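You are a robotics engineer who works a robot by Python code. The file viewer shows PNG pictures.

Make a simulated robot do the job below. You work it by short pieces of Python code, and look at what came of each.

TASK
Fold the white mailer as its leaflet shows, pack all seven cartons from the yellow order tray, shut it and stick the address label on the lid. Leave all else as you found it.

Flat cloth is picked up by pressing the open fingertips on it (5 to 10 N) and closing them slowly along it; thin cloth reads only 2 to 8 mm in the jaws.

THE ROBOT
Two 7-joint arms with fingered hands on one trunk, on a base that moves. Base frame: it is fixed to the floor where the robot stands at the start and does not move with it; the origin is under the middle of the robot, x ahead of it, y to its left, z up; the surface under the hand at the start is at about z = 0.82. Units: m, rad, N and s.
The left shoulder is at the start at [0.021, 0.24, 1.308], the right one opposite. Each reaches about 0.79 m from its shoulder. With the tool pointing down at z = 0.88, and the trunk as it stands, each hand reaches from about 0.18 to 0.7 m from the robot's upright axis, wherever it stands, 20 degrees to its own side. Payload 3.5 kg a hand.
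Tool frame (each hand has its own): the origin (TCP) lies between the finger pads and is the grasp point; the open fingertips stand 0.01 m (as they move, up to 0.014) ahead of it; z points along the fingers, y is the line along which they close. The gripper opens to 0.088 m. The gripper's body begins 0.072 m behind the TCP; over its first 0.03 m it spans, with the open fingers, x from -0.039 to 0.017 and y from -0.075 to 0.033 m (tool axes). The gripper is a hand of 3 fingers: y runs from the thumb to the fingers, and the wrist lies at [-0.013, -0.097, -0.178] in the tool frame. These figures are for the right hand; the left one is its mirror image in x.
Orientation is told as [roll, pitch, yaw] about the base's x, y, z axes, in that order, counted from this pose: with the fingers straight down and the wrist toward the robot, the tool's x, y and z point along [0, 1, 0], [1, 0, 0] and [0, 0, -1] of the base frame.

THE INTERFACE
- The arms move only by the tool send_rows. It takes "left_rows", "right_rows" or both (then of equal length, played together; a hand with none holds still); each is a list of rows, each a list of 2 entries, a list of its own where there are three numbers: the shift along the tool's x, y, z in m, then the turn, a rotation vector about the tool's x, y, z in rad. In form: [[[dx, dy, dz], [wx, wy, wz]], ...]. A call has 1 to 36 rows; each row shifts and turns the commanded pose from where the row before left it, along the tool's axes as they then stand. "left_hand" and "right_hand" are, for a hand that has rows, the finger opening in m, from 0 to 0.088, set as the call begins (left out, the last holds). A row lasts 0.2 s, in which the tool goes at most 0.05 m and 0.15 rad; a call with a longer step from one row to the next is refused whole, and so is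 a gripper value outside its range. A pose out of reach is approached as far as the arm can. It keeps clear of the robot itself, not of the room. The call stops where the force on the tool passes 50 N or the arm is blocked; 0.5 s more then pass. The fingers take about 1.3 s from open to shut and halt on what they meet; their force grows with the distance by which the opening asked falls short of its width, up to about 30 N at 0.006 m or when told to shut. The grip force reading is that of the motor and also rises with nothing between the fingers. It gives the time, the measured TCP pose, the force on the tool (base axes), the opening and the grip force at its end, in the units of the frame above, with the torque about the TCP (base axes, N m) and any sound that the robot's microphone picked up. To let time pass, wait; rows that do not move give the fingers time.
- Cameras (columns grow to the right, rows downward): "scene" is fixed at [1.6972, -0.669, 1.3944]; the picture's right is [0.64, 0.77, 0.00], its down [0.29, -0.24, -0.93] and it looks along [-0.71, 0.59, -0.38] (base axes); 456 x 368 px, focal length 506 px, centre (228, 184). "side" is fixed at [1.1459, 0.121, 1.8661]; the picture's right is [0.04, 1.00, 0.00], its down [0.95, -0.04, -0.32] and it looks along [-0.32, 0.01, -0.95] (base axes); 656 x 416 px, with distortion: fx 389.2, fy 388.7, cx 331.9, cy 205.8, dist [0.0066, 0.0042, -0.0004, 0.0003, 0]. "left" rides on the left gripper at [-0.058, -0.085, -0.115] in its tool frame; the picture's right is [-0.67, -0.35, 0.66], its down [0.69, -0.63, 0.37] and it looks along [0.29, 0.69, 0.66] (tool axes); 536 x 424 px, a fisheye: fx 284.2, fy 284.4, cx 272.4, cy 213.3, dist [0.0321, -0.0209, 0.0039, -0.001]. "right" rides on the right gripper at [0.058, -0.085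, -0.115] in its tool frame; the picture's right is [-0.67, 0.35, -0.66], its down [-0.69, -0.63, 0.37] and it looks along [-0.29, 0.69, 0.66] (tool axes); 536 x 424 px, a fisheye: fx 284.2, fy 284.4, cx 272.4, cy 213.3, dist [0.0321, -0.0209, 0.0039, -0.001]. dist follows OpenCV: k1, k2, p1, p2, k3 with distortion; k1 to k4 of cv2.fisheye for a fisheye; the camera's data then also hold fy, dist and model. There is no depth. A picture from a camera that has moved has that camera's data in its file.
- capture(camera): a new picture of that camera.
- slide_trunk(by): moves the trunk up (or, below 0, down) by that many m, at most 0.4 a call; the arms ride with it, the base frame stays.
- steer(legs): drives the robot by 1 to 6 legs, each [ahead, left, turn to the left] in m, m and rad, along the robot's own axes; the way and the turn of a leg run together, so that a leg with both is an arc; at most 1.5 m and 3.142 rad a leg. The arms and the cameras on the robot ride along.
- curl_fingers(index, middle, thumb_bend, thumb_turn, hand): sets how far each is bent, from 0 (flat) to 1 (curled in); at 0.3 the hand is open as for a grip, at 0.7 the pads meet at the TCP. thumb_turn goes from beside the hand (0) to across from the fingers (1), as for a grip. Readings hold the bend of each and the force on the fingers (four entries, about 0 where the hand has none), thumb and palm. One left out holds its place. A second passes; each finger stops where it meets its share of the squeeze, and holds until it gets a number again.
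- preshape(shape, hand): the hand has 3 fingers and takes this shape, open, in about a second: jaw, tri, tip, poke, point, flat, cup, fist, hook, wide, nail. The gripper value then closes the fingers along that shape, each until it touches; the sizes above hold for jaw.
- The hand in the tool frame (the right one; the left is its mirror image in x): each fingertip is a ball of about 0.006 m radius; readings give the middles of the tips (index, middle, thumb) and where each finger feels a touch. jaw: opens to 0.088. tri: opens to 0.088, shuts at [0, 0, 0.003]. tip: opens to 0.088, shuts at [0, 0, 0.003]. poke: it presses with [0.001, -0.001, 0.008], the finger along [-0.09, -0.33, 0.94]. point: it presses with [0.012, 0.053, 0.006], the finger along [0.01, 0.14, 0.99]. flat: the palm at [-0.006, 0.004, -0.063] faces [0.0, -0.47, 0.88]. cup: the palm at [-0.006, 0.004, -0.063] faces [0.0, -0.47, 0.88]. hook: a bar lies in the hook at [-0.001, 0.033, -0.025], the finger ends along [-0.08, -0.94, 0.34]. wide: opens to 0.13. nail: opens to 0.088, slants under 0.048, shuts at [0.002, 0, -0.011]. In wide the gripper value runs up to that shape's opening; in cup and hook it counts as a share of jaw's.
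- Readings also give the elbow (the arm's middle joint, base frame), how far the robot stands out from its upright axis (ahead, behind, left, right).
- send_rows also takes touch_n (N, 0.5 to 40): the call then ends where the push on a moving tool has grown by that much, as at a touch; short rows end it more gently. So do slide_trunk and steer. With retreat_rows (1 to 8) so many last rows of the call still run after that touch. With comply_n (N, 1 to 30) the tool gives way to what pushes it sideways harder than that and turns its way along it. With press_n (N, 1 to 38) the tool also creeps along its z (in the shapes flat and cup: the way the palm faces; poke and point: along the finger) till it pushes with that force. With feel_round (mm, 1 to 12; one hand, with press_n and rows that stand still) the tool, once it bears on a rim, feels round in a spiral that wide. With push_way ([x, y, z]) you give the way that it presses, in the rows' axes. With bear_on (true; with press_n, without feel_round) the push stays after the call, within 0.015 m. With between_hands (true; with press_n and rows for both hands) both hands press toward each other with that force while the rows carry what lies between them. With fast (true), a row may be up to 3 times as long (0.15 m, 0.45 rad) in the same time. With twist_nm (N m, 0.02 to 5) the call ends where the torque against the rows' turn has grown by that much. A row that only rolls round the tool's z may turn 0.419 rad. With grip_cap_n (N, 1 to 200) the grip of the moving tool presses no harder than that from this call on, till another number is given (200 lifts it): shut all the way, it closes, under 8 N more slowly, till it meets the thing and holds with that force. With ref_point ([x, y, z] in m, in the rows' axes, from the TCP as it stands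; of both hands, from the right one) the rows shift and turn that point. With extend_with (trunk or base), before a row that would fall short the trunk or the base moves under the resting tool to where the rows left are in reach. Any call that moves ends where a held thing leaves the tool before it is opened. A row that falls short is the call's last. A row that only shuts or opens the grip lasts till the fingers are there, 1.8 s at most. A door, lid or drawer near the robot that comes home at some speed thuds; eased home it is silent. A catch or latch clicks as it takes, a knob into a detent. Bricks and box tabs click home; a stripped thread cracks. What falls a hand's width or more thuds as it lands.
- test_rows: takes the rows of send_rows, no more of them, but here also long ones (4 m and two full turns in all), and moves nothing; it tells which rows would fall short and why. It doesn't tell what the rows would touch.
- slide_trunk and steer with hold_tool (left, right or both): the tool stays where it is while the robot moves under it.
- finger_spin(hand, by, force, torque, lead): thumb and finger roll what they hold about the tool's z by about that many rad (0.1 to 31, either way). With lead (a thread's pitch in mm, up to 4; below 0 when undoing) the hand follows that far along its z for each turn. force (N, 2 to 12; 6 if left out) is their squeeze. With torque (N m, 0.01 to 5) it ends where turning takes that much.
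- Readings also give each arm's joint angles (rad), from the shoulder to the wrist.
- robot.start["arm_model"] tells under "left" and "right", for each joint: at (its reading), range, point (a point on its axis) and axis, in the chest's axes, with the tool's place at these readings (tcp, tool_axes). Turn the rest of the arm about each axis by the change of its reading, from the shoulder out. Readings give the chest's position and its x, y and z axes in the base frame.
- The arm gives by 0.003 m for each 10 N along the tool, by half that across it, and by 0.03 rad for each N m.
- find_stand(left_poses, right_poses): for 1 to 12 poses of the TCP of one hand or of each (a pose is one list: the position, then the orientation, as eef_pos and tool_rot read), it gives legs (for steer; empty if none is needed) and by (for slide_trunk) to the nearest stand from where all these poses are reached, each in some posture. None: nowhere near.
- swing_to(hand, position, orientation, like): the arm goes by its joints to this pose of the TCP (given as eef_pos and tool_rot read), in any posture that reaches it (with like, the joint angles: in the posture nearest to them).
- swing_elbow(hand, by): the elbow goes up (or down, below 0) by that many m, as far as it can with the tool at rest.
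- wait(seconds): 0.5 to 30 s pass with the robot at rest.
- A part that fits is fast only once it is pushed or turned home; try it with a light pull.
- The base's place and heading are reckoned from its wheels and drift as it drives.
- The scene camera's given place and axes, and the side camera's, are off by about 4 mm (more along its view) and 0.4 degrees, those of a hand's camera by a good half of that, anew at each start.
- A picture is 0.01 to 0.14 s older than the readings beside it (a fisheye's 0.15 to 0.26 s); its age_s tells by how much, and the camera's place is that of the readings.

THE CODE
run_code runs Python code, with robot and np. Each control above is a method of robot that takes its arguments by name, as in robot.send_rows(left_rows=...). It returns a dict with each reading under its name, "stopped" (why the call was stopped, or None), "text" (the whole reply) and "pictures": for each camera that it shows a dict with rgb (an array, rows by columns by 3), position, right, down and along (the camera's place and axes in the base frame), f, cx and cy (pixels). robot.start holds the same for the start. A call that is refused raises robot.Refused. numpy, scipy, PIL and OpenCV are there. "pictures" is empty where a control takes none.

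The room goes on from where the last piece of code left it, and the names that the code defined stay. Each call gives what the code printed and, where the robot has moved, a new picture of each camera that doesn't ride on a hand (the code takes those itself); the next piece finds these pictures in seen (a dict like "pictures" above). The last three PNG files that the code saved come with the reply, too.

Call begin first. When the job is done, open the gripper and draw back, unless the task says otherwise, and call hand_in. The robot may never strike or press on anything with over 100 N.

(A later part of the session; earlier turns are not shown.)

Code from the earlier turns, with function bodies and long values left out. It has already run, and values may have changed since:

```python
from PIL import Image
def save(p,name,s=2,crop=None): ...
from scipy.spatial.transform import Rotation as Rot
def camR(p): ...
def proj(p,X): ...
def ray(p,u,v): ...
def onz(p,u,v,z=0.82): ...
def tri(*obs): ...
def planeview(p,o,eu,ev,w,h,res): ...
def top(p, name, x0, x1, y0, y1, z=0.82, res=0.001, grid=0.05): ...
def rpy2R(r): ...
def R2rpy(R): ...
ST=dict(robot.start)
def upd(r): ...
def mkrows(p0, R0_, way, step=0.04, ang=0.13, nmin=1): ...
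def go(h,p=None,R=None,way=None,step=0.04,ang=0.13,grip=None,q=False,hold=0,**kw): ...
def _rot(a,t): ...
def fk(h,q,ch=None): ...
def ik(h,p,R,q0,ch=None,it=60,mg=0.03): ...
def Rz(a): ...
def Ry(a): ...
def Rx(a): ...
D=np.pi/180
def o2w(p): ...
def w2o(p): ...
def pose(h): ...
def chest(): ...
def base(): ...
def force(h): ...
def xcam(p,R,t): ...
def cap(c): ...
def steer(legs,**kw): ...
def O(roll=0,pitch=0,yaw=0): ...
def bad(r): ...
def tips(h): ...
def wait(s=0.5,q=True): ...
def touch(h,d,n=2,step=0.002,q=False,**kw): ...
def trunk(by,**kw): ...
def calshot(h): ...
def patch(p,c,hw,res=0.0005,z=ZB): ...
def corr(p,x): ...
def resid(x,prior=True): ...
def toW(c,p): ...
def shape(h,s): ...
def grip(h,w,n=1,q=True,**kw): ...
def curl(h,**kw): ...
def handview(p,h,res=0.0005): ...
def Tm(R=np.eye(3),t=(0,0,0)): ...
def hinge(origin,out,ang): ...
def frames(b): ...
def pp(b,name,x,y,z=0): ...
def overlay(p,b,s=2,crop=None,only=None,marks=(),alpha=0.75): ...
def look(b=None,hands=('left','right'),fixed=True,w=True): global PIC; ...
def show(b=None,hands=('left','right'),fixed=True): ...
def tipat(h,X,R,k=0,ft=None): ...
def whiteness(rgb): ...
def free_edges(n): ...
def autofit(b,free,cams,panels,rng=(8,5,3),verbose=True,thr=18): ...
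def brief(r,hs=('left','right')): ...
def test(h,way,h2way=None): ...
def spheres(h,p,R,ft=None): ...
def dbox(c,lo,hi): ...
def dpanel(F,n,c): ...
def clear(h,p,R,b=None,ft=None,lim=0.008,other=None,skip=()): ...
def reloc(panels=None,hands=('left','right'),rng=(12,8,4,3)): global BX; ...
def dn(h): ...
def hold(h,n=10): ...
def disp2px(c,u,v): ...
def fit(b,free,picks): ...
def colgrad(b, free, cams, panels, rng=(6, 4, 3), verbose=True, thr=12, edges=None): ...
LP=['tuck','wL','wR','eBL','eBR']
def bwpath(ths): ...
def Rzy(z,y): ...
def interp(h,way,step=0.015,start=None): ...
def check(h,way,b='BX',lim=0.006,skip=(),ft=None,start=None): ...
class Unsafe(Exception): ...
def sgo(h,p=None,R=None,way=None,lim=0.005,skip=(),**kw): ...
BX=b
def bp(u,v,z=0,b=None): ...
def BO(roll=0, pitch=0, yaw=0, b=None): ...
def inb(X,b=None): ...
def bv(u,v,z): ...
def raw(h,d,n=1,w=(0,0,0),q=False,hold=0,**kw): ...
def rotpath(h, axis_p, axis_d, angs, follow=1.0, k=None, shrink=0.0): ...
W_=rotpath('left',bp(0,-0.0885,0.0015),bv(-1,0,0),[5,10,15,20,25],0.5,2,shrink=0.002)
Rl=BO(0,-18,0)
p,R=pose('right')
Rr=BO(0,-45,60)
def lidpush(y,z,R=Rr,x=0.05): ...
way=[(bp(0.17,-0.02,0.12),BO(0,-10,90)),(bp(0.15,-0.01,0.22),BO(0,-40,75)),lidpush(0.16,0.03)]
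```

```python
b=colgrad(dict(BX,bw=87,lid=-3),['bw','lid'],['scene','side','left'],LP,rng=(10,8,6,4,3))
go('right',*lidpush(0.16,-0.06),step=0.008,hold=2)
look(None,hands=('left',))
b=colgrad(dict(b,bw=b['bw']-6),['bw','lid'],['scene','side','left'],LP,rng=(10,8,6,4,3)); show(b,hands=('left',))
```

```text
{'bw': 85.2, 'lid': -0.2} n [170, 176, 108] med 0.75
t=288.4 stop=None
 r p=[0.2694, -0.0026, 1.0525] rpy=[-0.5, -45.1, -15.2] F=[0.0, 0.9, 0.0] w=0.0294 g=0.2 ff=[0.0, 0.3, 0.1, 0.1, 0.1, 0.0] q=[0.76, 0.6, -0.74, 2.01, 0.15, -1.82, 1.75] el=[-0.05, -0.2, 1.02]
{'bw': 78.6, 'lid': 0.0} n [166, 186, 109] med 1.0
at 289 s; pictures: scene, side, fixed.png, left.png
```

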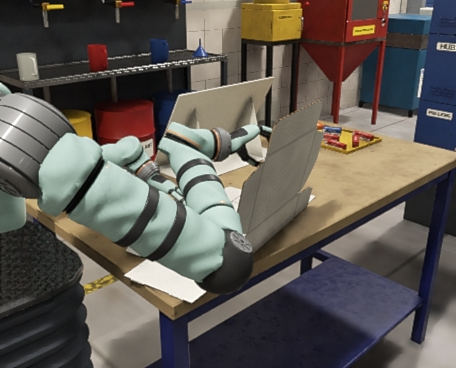

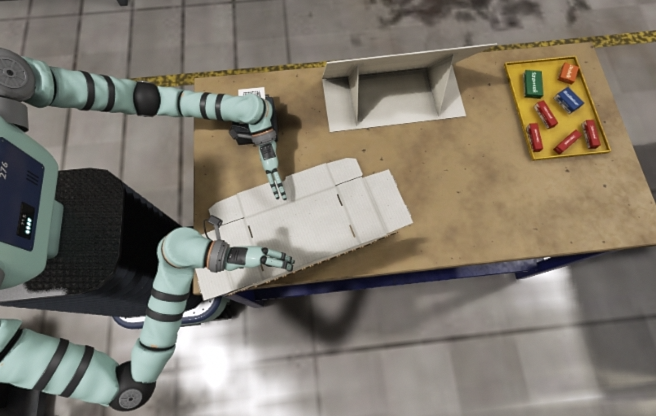

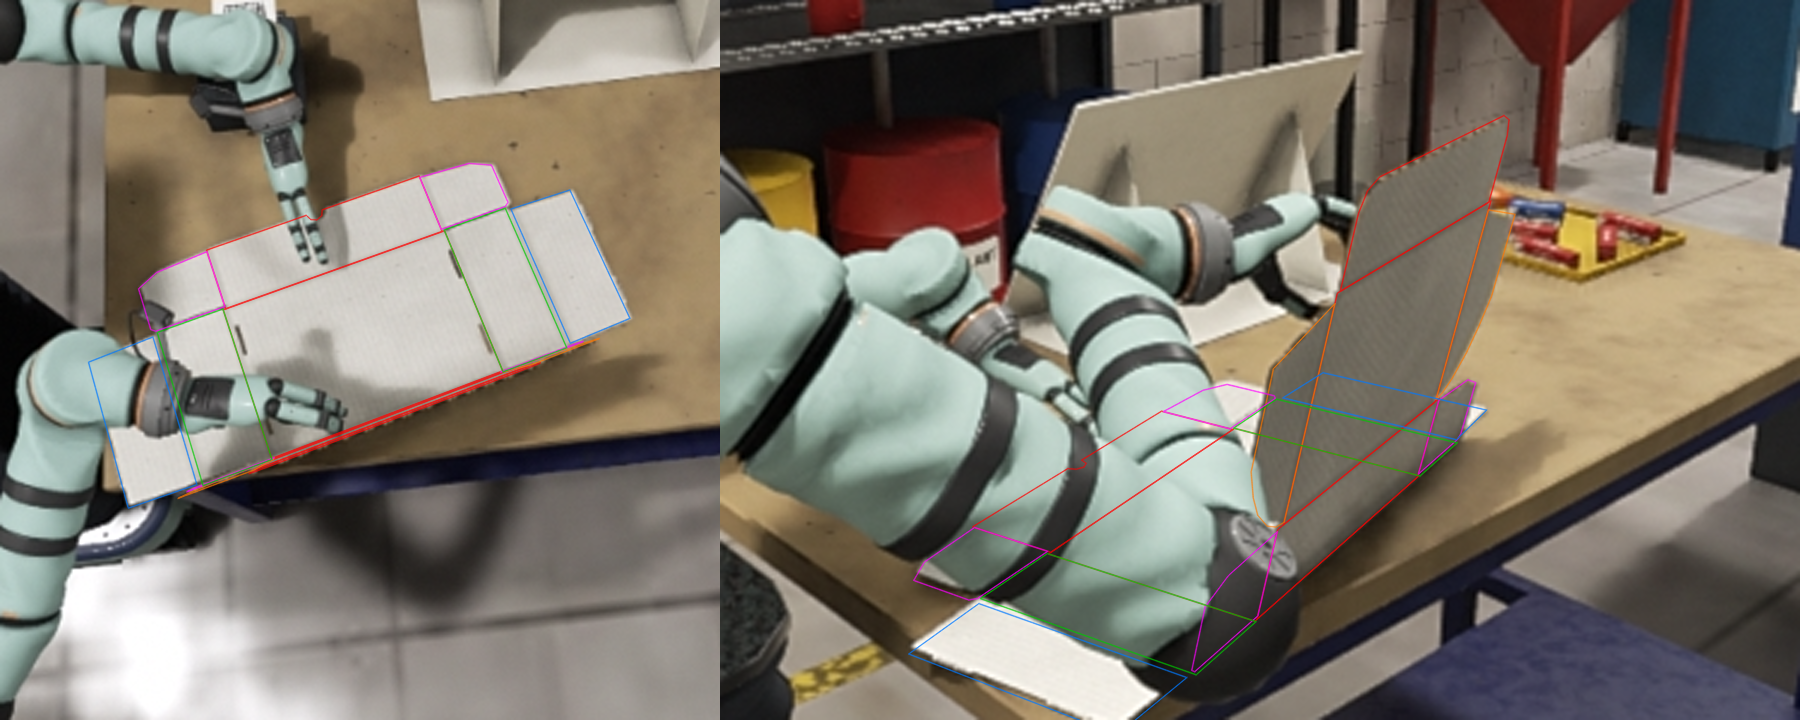

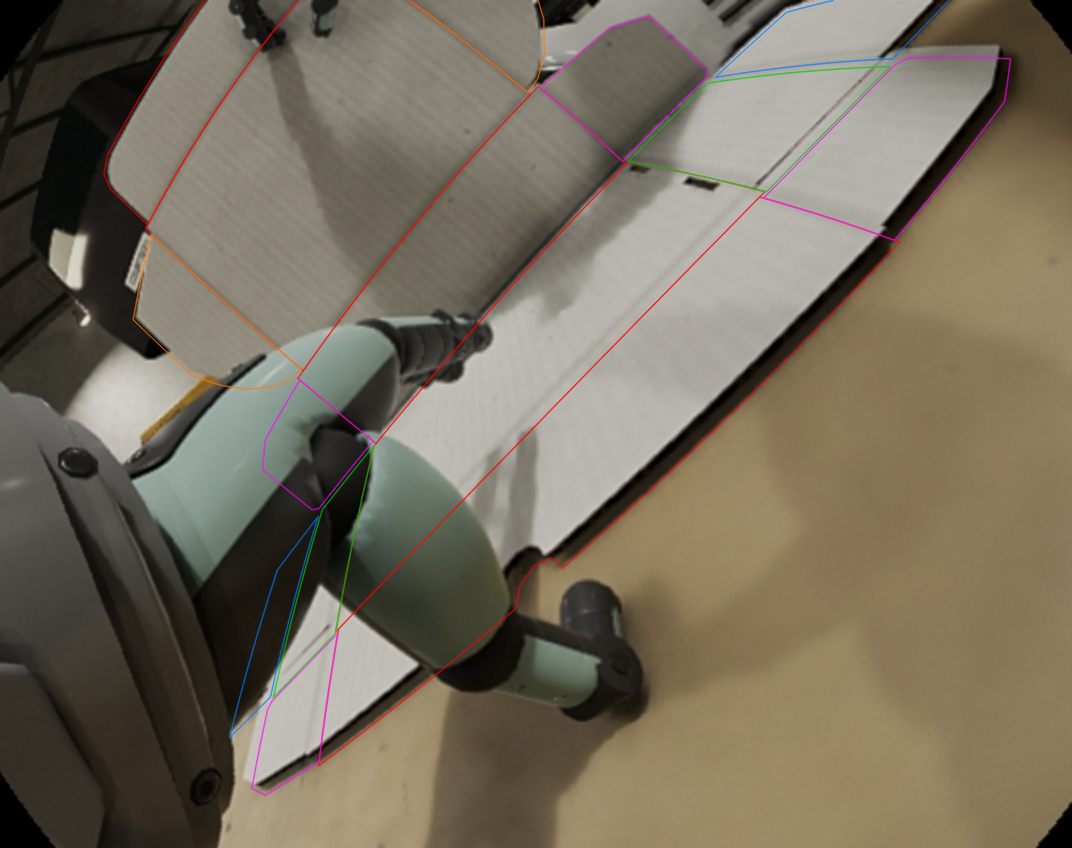

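```python
go('right',*lidpush(0.16,-0.08),step=0.006,hold=2)
look(None,hands=('left',)); 
p=PIC['left']; Image.fromarray(overlay(p,BX,2,only=['fw','eFR','eFL'],marks=[bp(0.0,-0.168,z) for z in(0,0.01,0.02,0.03)]+[bp(0.135,-0.168,z) for z in(0,0.01,0.02,0.03)])).save('left.png')
```

```text
t=290.2 stop=None
 r p=[0.273, -0.0233, 1.0546] rpy=[0.1, -45.3, -15.0] F=[-0.9, -0.1, 0.2] w=0.0294 g=0.0 ff=[0.0, 0.2, 0.0, 0.0, 0.0, 0.1] q=[0.75, 0.67, -0.72, 2.02, 0.17, -1.75, 1.75] el=[-0.06, -0.22, 1.03]
at 291 s; pictures: scene, side, fixed.png, left.png
```

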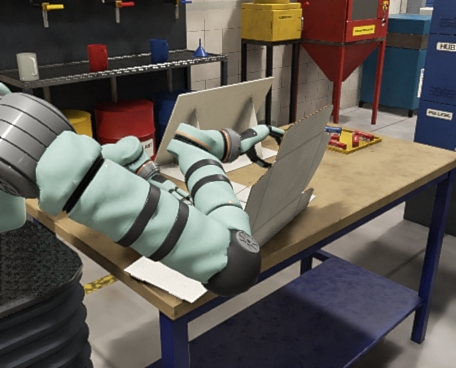

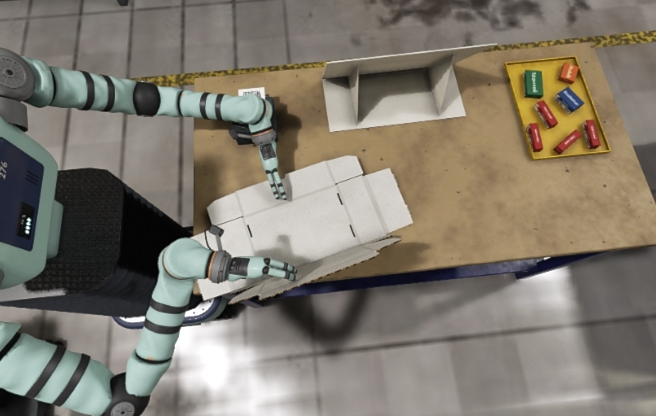

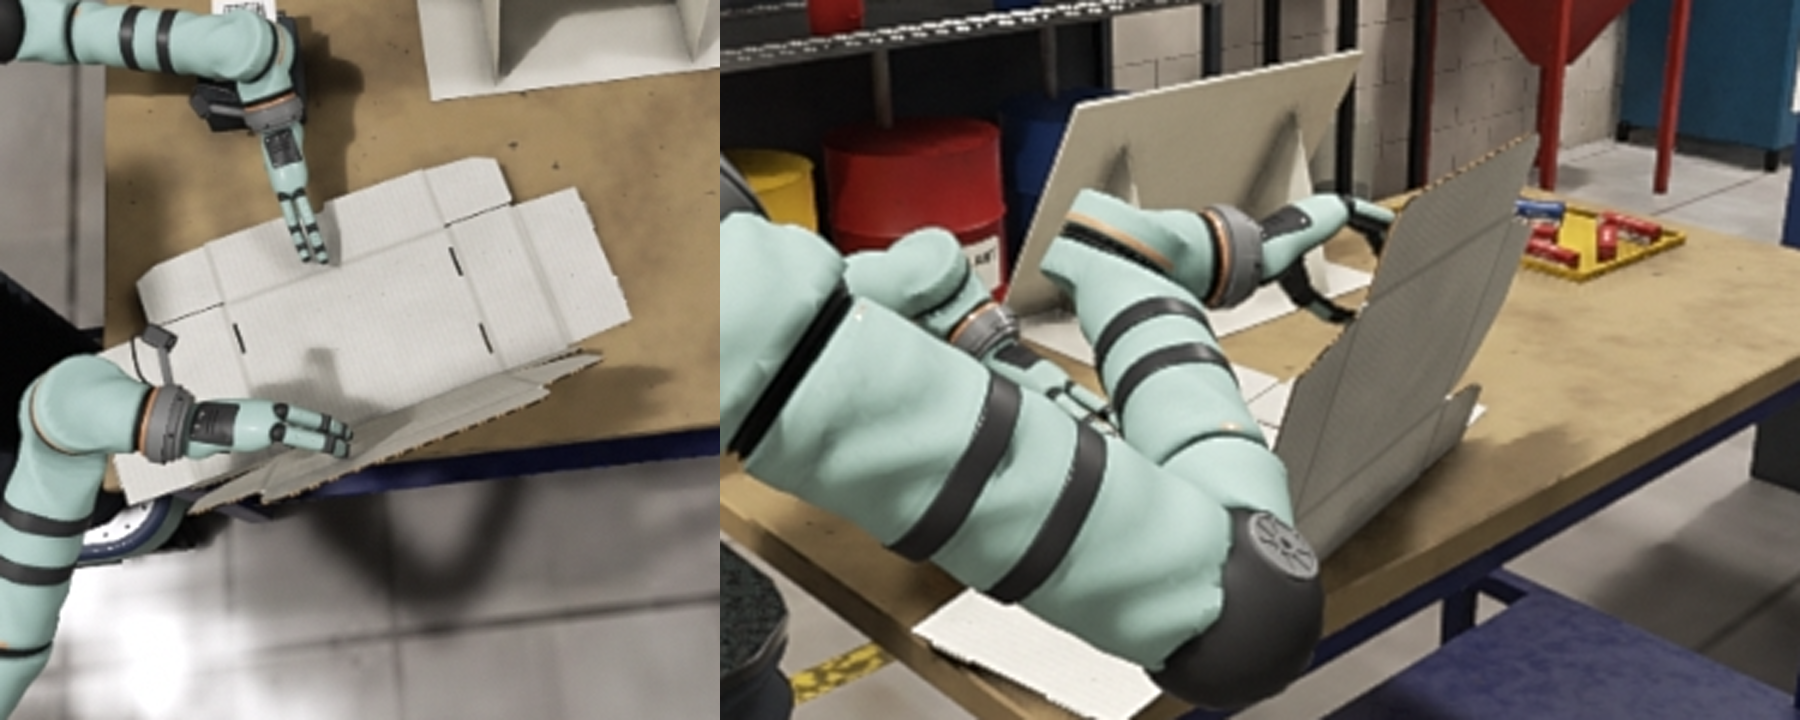

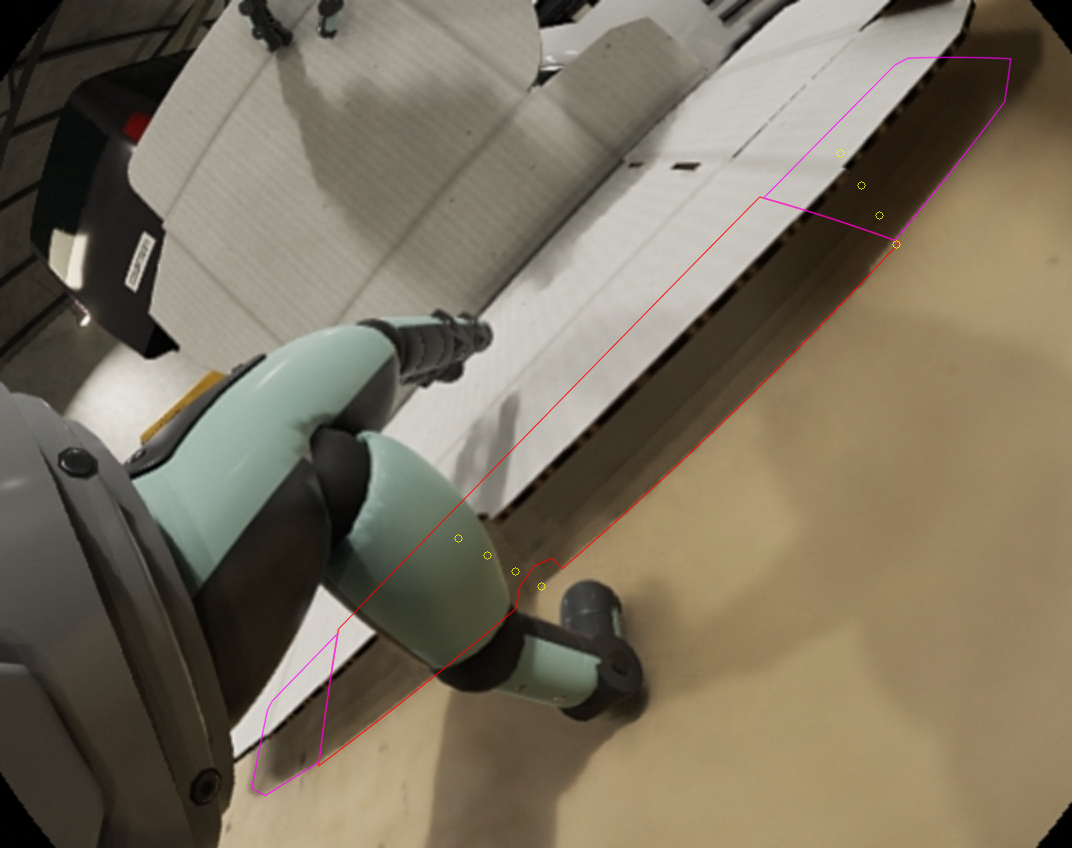

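```python
go('left',tipat('left',bp(0.026,-0.158,0.0095),Rl,2),Rl,step=0.01); print(inb(tips('left')))
go('right',*lidpush(0.16,0.035),step=0.012,hold=2)
look(BX,hands=('left',))
```

```text
t=292.7 stop=None
 l p=[0.2427, 0.2445, 0.8293] rpy=[-0.2, -18.0, -75.4] F=[0.2, 0.1, 0.2] w=0.0886 g=0.0 ff=[0.1, 0.0, 0.0, 0.0, 0.0, 0.0] q=[0.68, 0.34, -0.3, 1.13, 1.73, -1.35, -0.81] el=[-0.06, 0.46, 0.99]
[[ 0.0351 -0.0601  0.0467]
 [ 0.0178 -0.0537  0.0455]
 [ 0.0262 -0.1583  0.0114]]
t=295.3 stop=None
 r p=[0.2452, 0.0888, 1.0453] rpy=[0.3, -44.7, -15.7] F=[-0.1, 0.8, -1.1] w=0.0294 g=0.0 ff=[0.0, 0.0, 0.0, 0.1, 0.0, 0.1] q=[0.8, 0.32, -0.83, 1.92, 0.06, -2.0, 1.8] el=[-0.04, -0.13, 1.0]
at 296 s; pictures: scene, side, fixed.png, left.png
```

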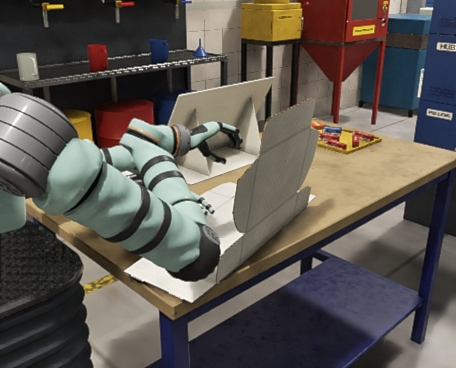

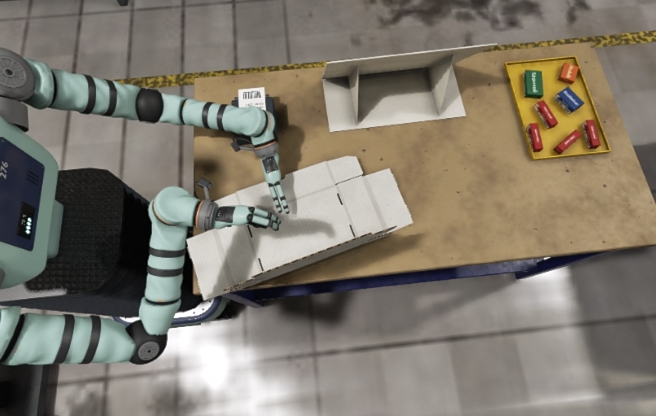

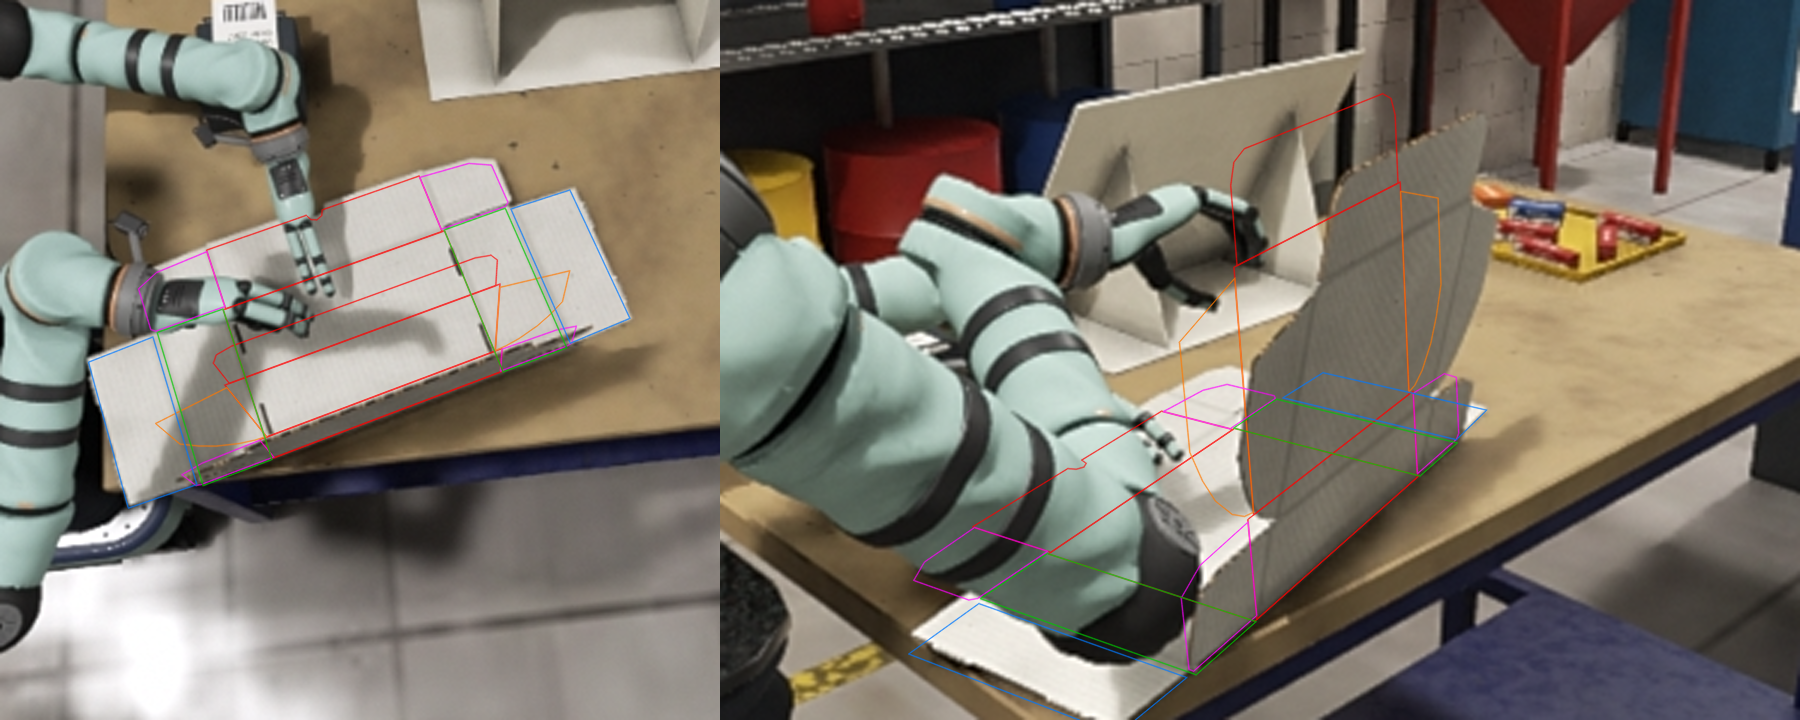

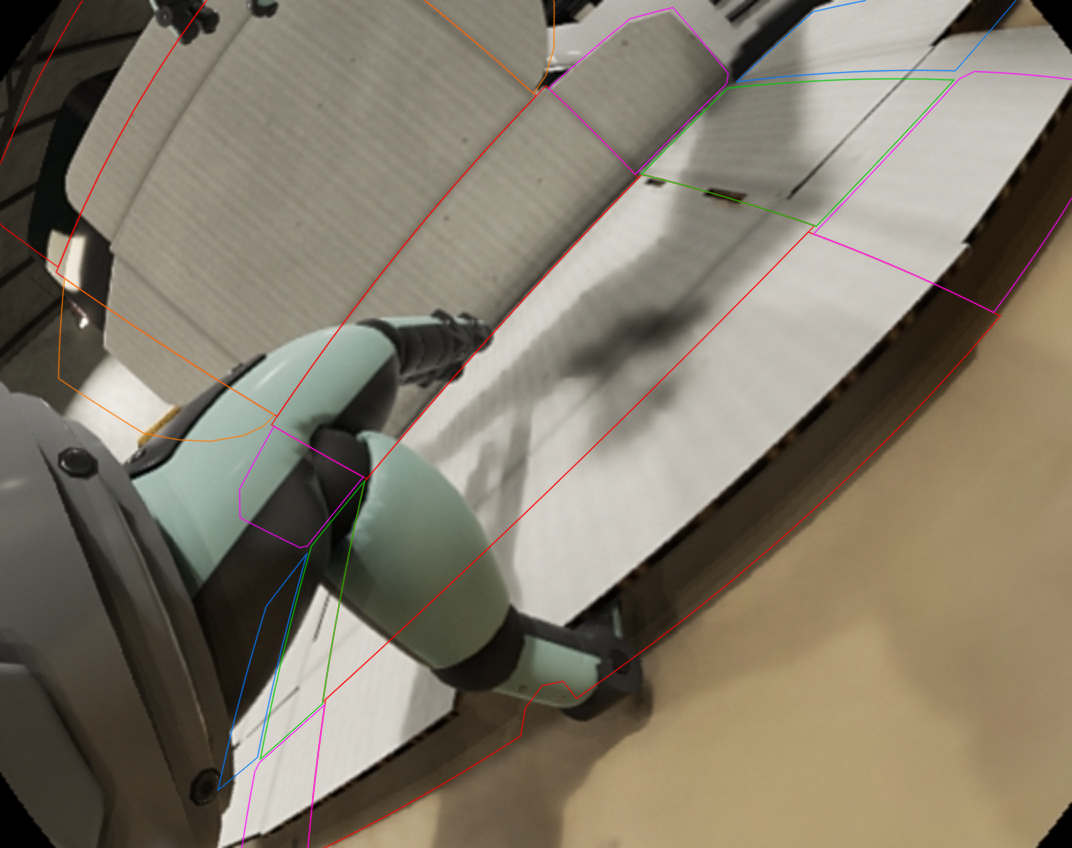

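```python
BX['bw']=86; BX['lid']=0
Rh=BO(0,5,90)
sgo('right',way=[(bp(0.15,-0.01,0.22),BO(0,-40,75)),(bp(0.16,-0.02,0.10),BO(0,-5,90)),(bp(0.118,-0.018,0.034),Rh)],q=True)
touch('right',[0,0,-0.03],n=10,step=0.002,q=True); hold('right',18); print(inb(tips('right')))
def fwpath(ths,r_=0.066):
    W_=[]
    for th in ths:
        b=dict(BX,fw=th); R=BO(0,np.interp(th,[0,30,90,135],[-18,-18,-12,-5]),0)
        X=pp(b,'fw',-0.026,r_,-0.0075); W_.append((tipat('left',X,R,2),R,b))
    return W_
W_=fwpath([20,30,40,50,60,70,80,90,100,110,120,130])
for p,R,b in W_: print(b['fw'],clear('left',p,R,b,other=spheres('right',*pose('right'))),clear('right',*pose('right'),b,skip=('idxT','midT','thmT')))
go('left',way=[w[:2] for w in W_[:5]],step=0.005,hold=2)
look(dict(BX,fw=60),fixed=False)
```

```text
t=302.6 stop=None
 r p=[0.1829, 0.1129, 0.8339] rpy=[0.1, 4.1, 14.4] F=[0.8, -1.0, 18.3] w=0.0306 g=0.2 ff=[15.2, 2.9, 0.0, 0.0, 0.0, 0.1] q=[0.71, 0.4, -0.82, 1.67, 0.81, -1.59, 1.24] el=[-0.06, -0.15, 0.99]
[[ 0.0982 -0.0223  0.0085]
 [ 0.0972 -0.0077  0.0084]
 [ 0.1391 -0.0173  0.0133]]
20 {'thm/fw': -2, 'thmT/fw': 0} {}
30 {'thm/fw': 1, 'thmT/fw': 0} {}
40 {'thm/fw': 3, 'thmT/fw': 0} {}
50 {'thm/fw': 5, 'thmT/fw': 0} {}
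60 {'thm/fw': 7, 'thmT/fw': 0} {}
70 {'thmT/fw': 0} {}
80 {'thmT/fw': 0} {}
90 {'thmT/fw': 0} {}
100 {'thmT/fw': 0} {}
110 {'thmT/fw': 0} {}
120 {'thmT/fw': 0} {}
130 {'thmT/fw': 0} {'thb/fw': 5, 'thb/eFR': 7}
t=306.1 stop=None
 l p=[0.2494, 0.2184, 0.8715] rpy=[0.1, -15.4, -75.3] F=[-0.3, 2.1, -3.8] w=0.0921 g=2.4 ff=[0.0, 0.1, 0.1, 0.0, 4.8, 0.1] q=[0.76, 0.34, -0.36, 1.2, 1.68, -1.38, -0.61] el=[-0.04, 0.46, 1.0]
at 307 s; pictures: scene, side, left.png, right.png
```

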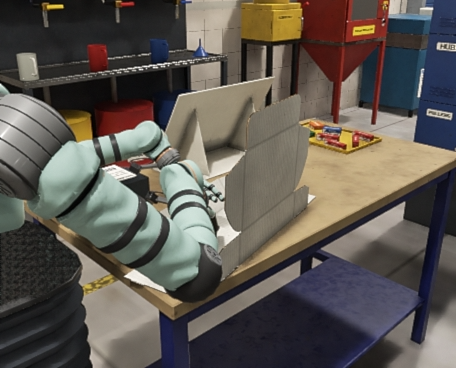

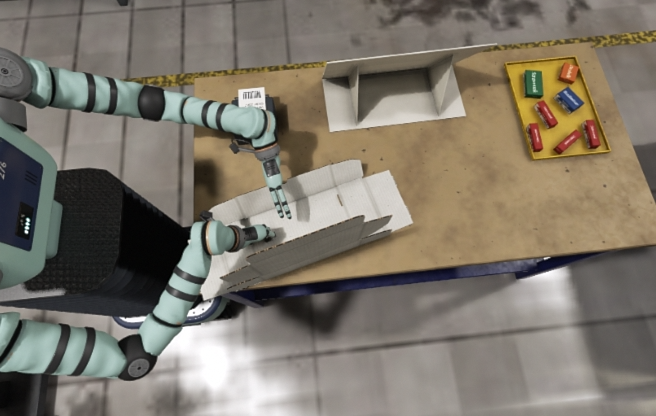

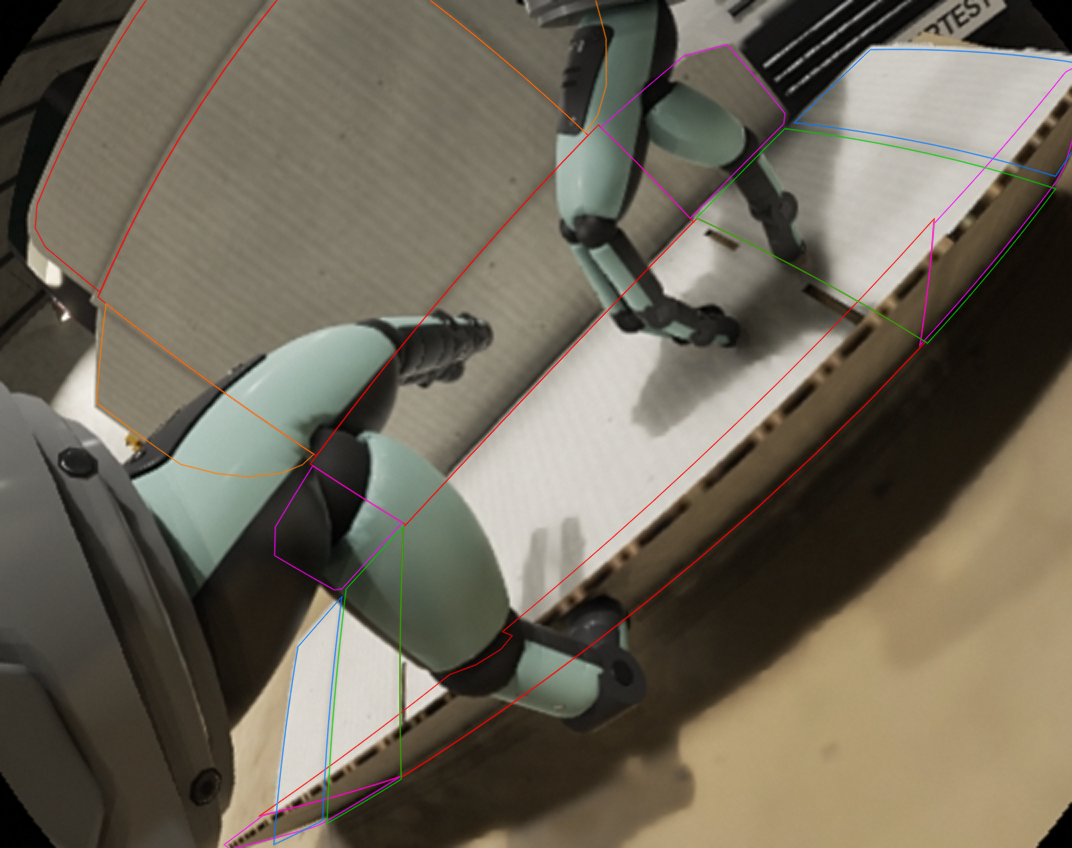

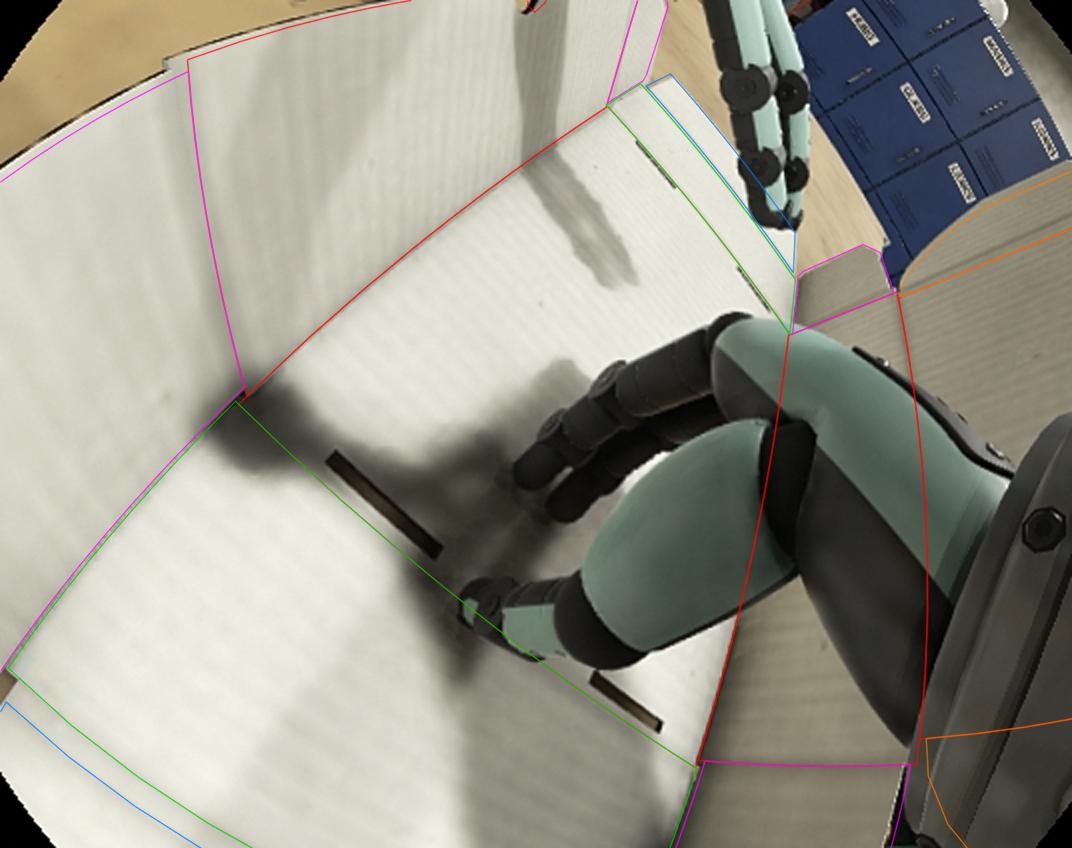

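```python
W_=fwpath([70,80,90,100,110,118,126])
go('left',way=[w[:2] for w in W_],step=0.006,hold=2)
look(None,fixed=True)
FP=['fw','eFL','eFR']
b=colgrad(dict(BX,fw=122),['fw'],['side','left','right'],FP,rng=(10,8,6,4,3)); show(b)
```

```text
t=310.1 stop=None
 l p=[0.2686, 0.1495, 0.8762] rpy=[0.2, -6.1, -75.5] F=[-1.4, 4.8, 0.4] w=0.0921 g=2.1 ff=[0.1, 0.0, 0.1, 0.0, 4.7, 0.0] q=[0.98, 0.2, -0.48, 0.97, 1.52, -1.35, -0.49] el=[0.0, 0.4, 1.04]
{'fw': 124.0} n [84, 12, 69] med 0.72
at 311 s; pictures: scene, side, fixed.png, left.png, right.png
```

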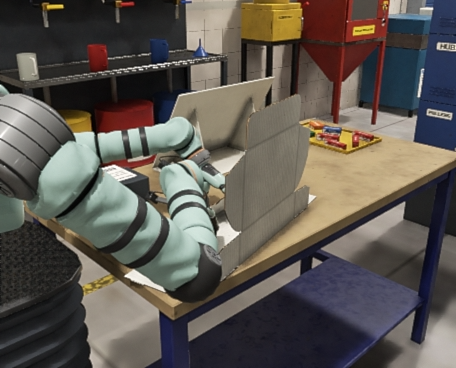

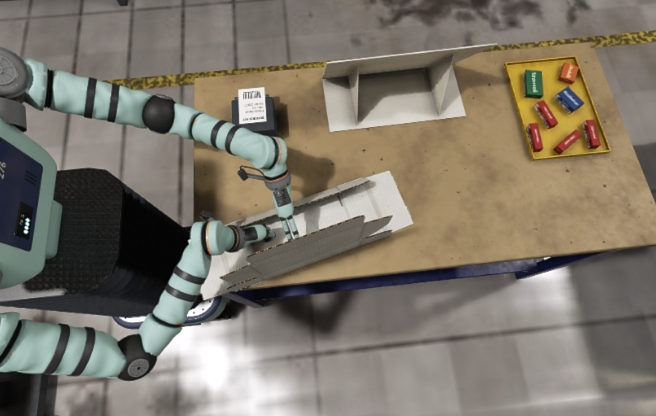

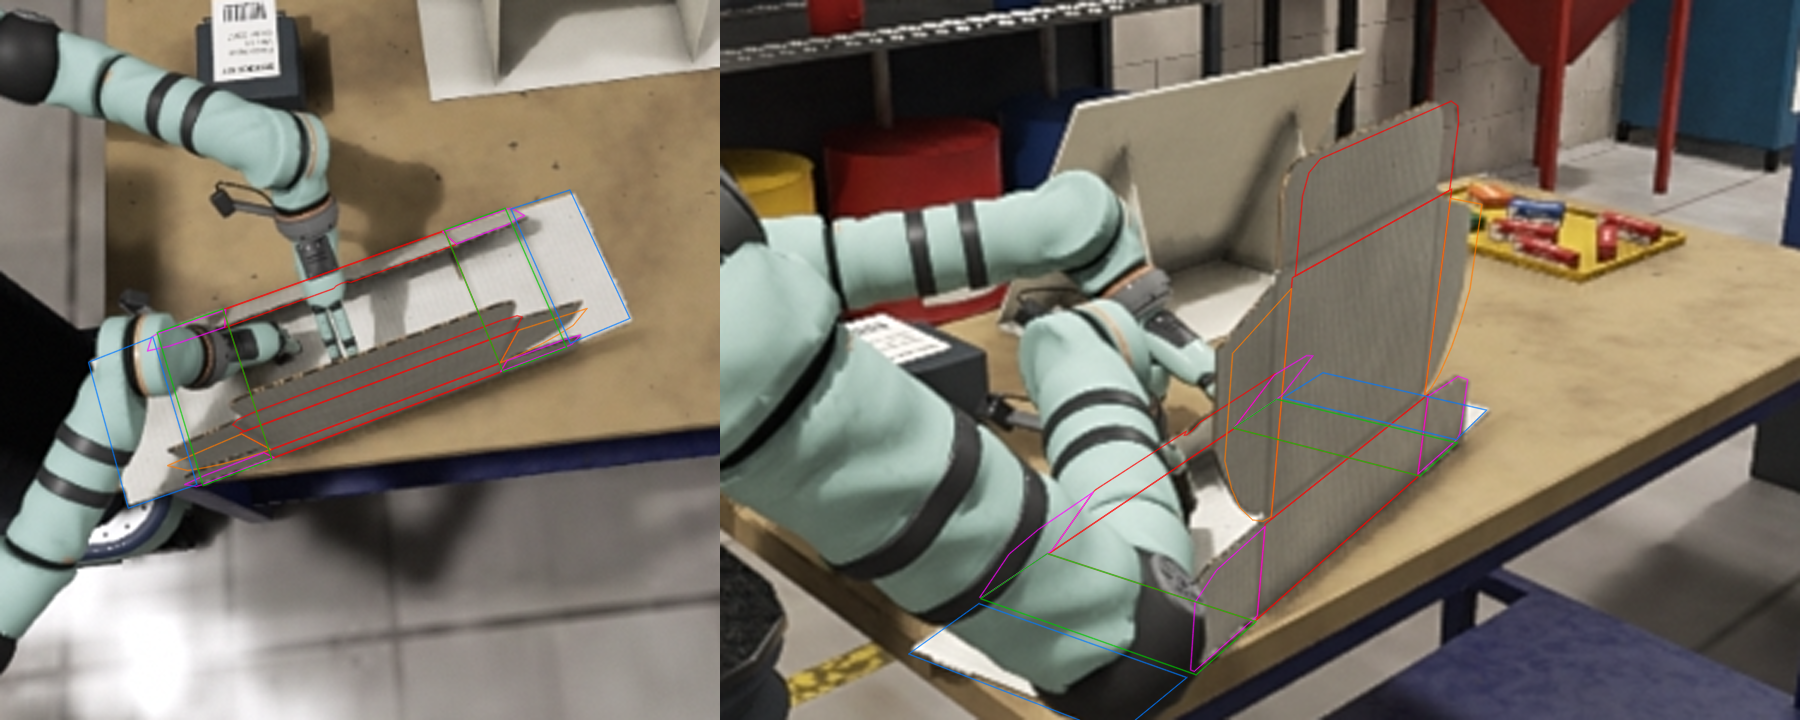

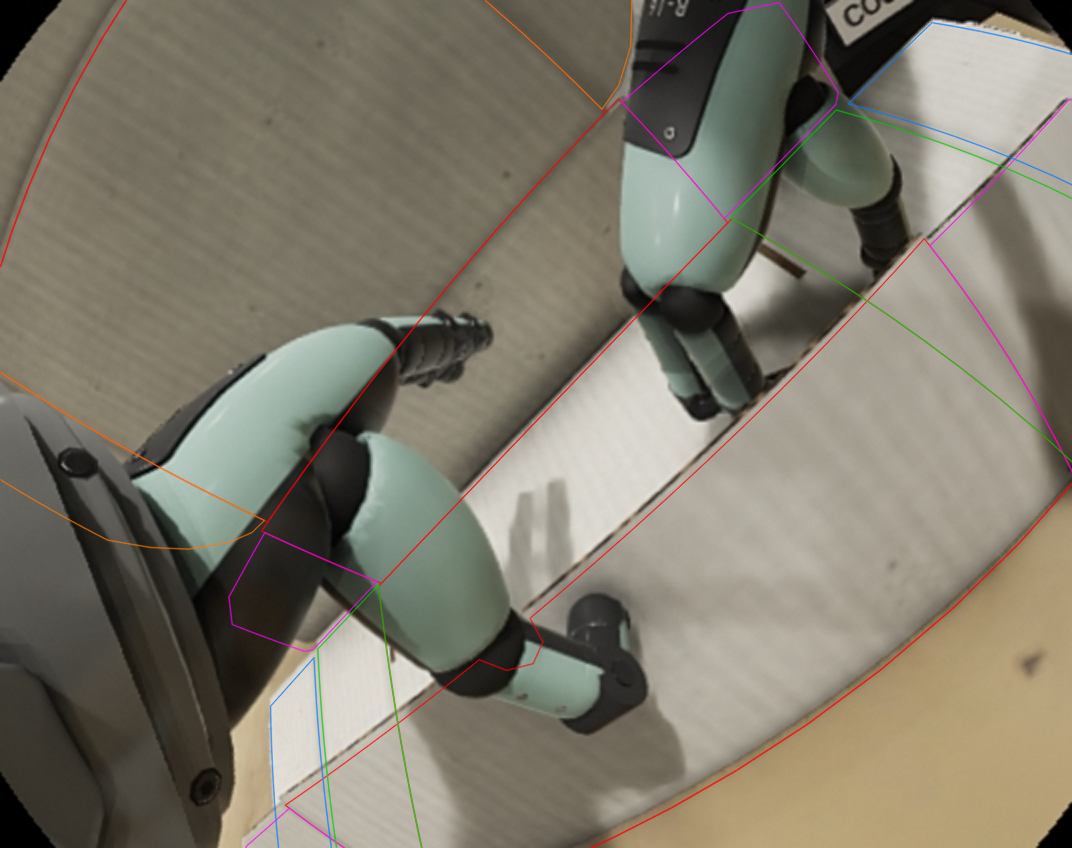

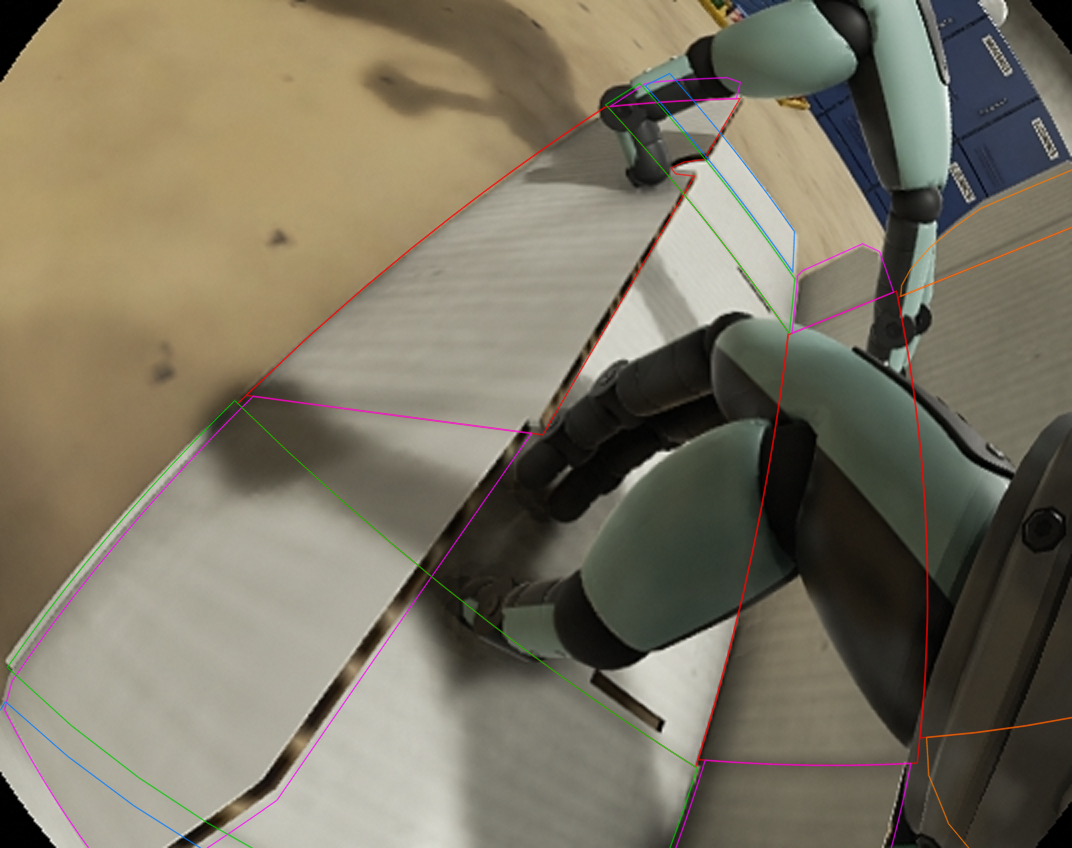

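```python
W_=fwpath([118,110,100,90,80,70])
go('left',way=[w[:2] for w in W_],step=0.004,hold=2)
look(None,fixed=True)
b=colgrad(dict(BX,fw=88),['fw'],['side','left','right'],FP,rng=(16,12,8,6,4,3)); b=colgrad(dict(b,bw=89),['bw','lid'],['scene','side','left'],LP); show(b)
```

```text
t=315.5 stop=None
 l p=[0.2541, 0.2069, 0.8767] rpy=[-0.2, -14.0, -75.2] F=[0.7, 0.6, 0.3] w=0.0888 g=0.0 ff=[0.1, 0.0, 0.0, 0.0, 0.0, 0.0] q=[0.8, 0.32, -0.38, 1.17, 1.66, -1.37, -0.58] el=[-0.03, 0.45, 1.01]
{'fw': 87.3} n [103, 90, 46] med 1.16
{'bw': 88.0, 'lid': 0.6} n [177, 183, 77] med 0.99
at 316 s; pictures: scene, side, fixed.png, left.png, right.png
```

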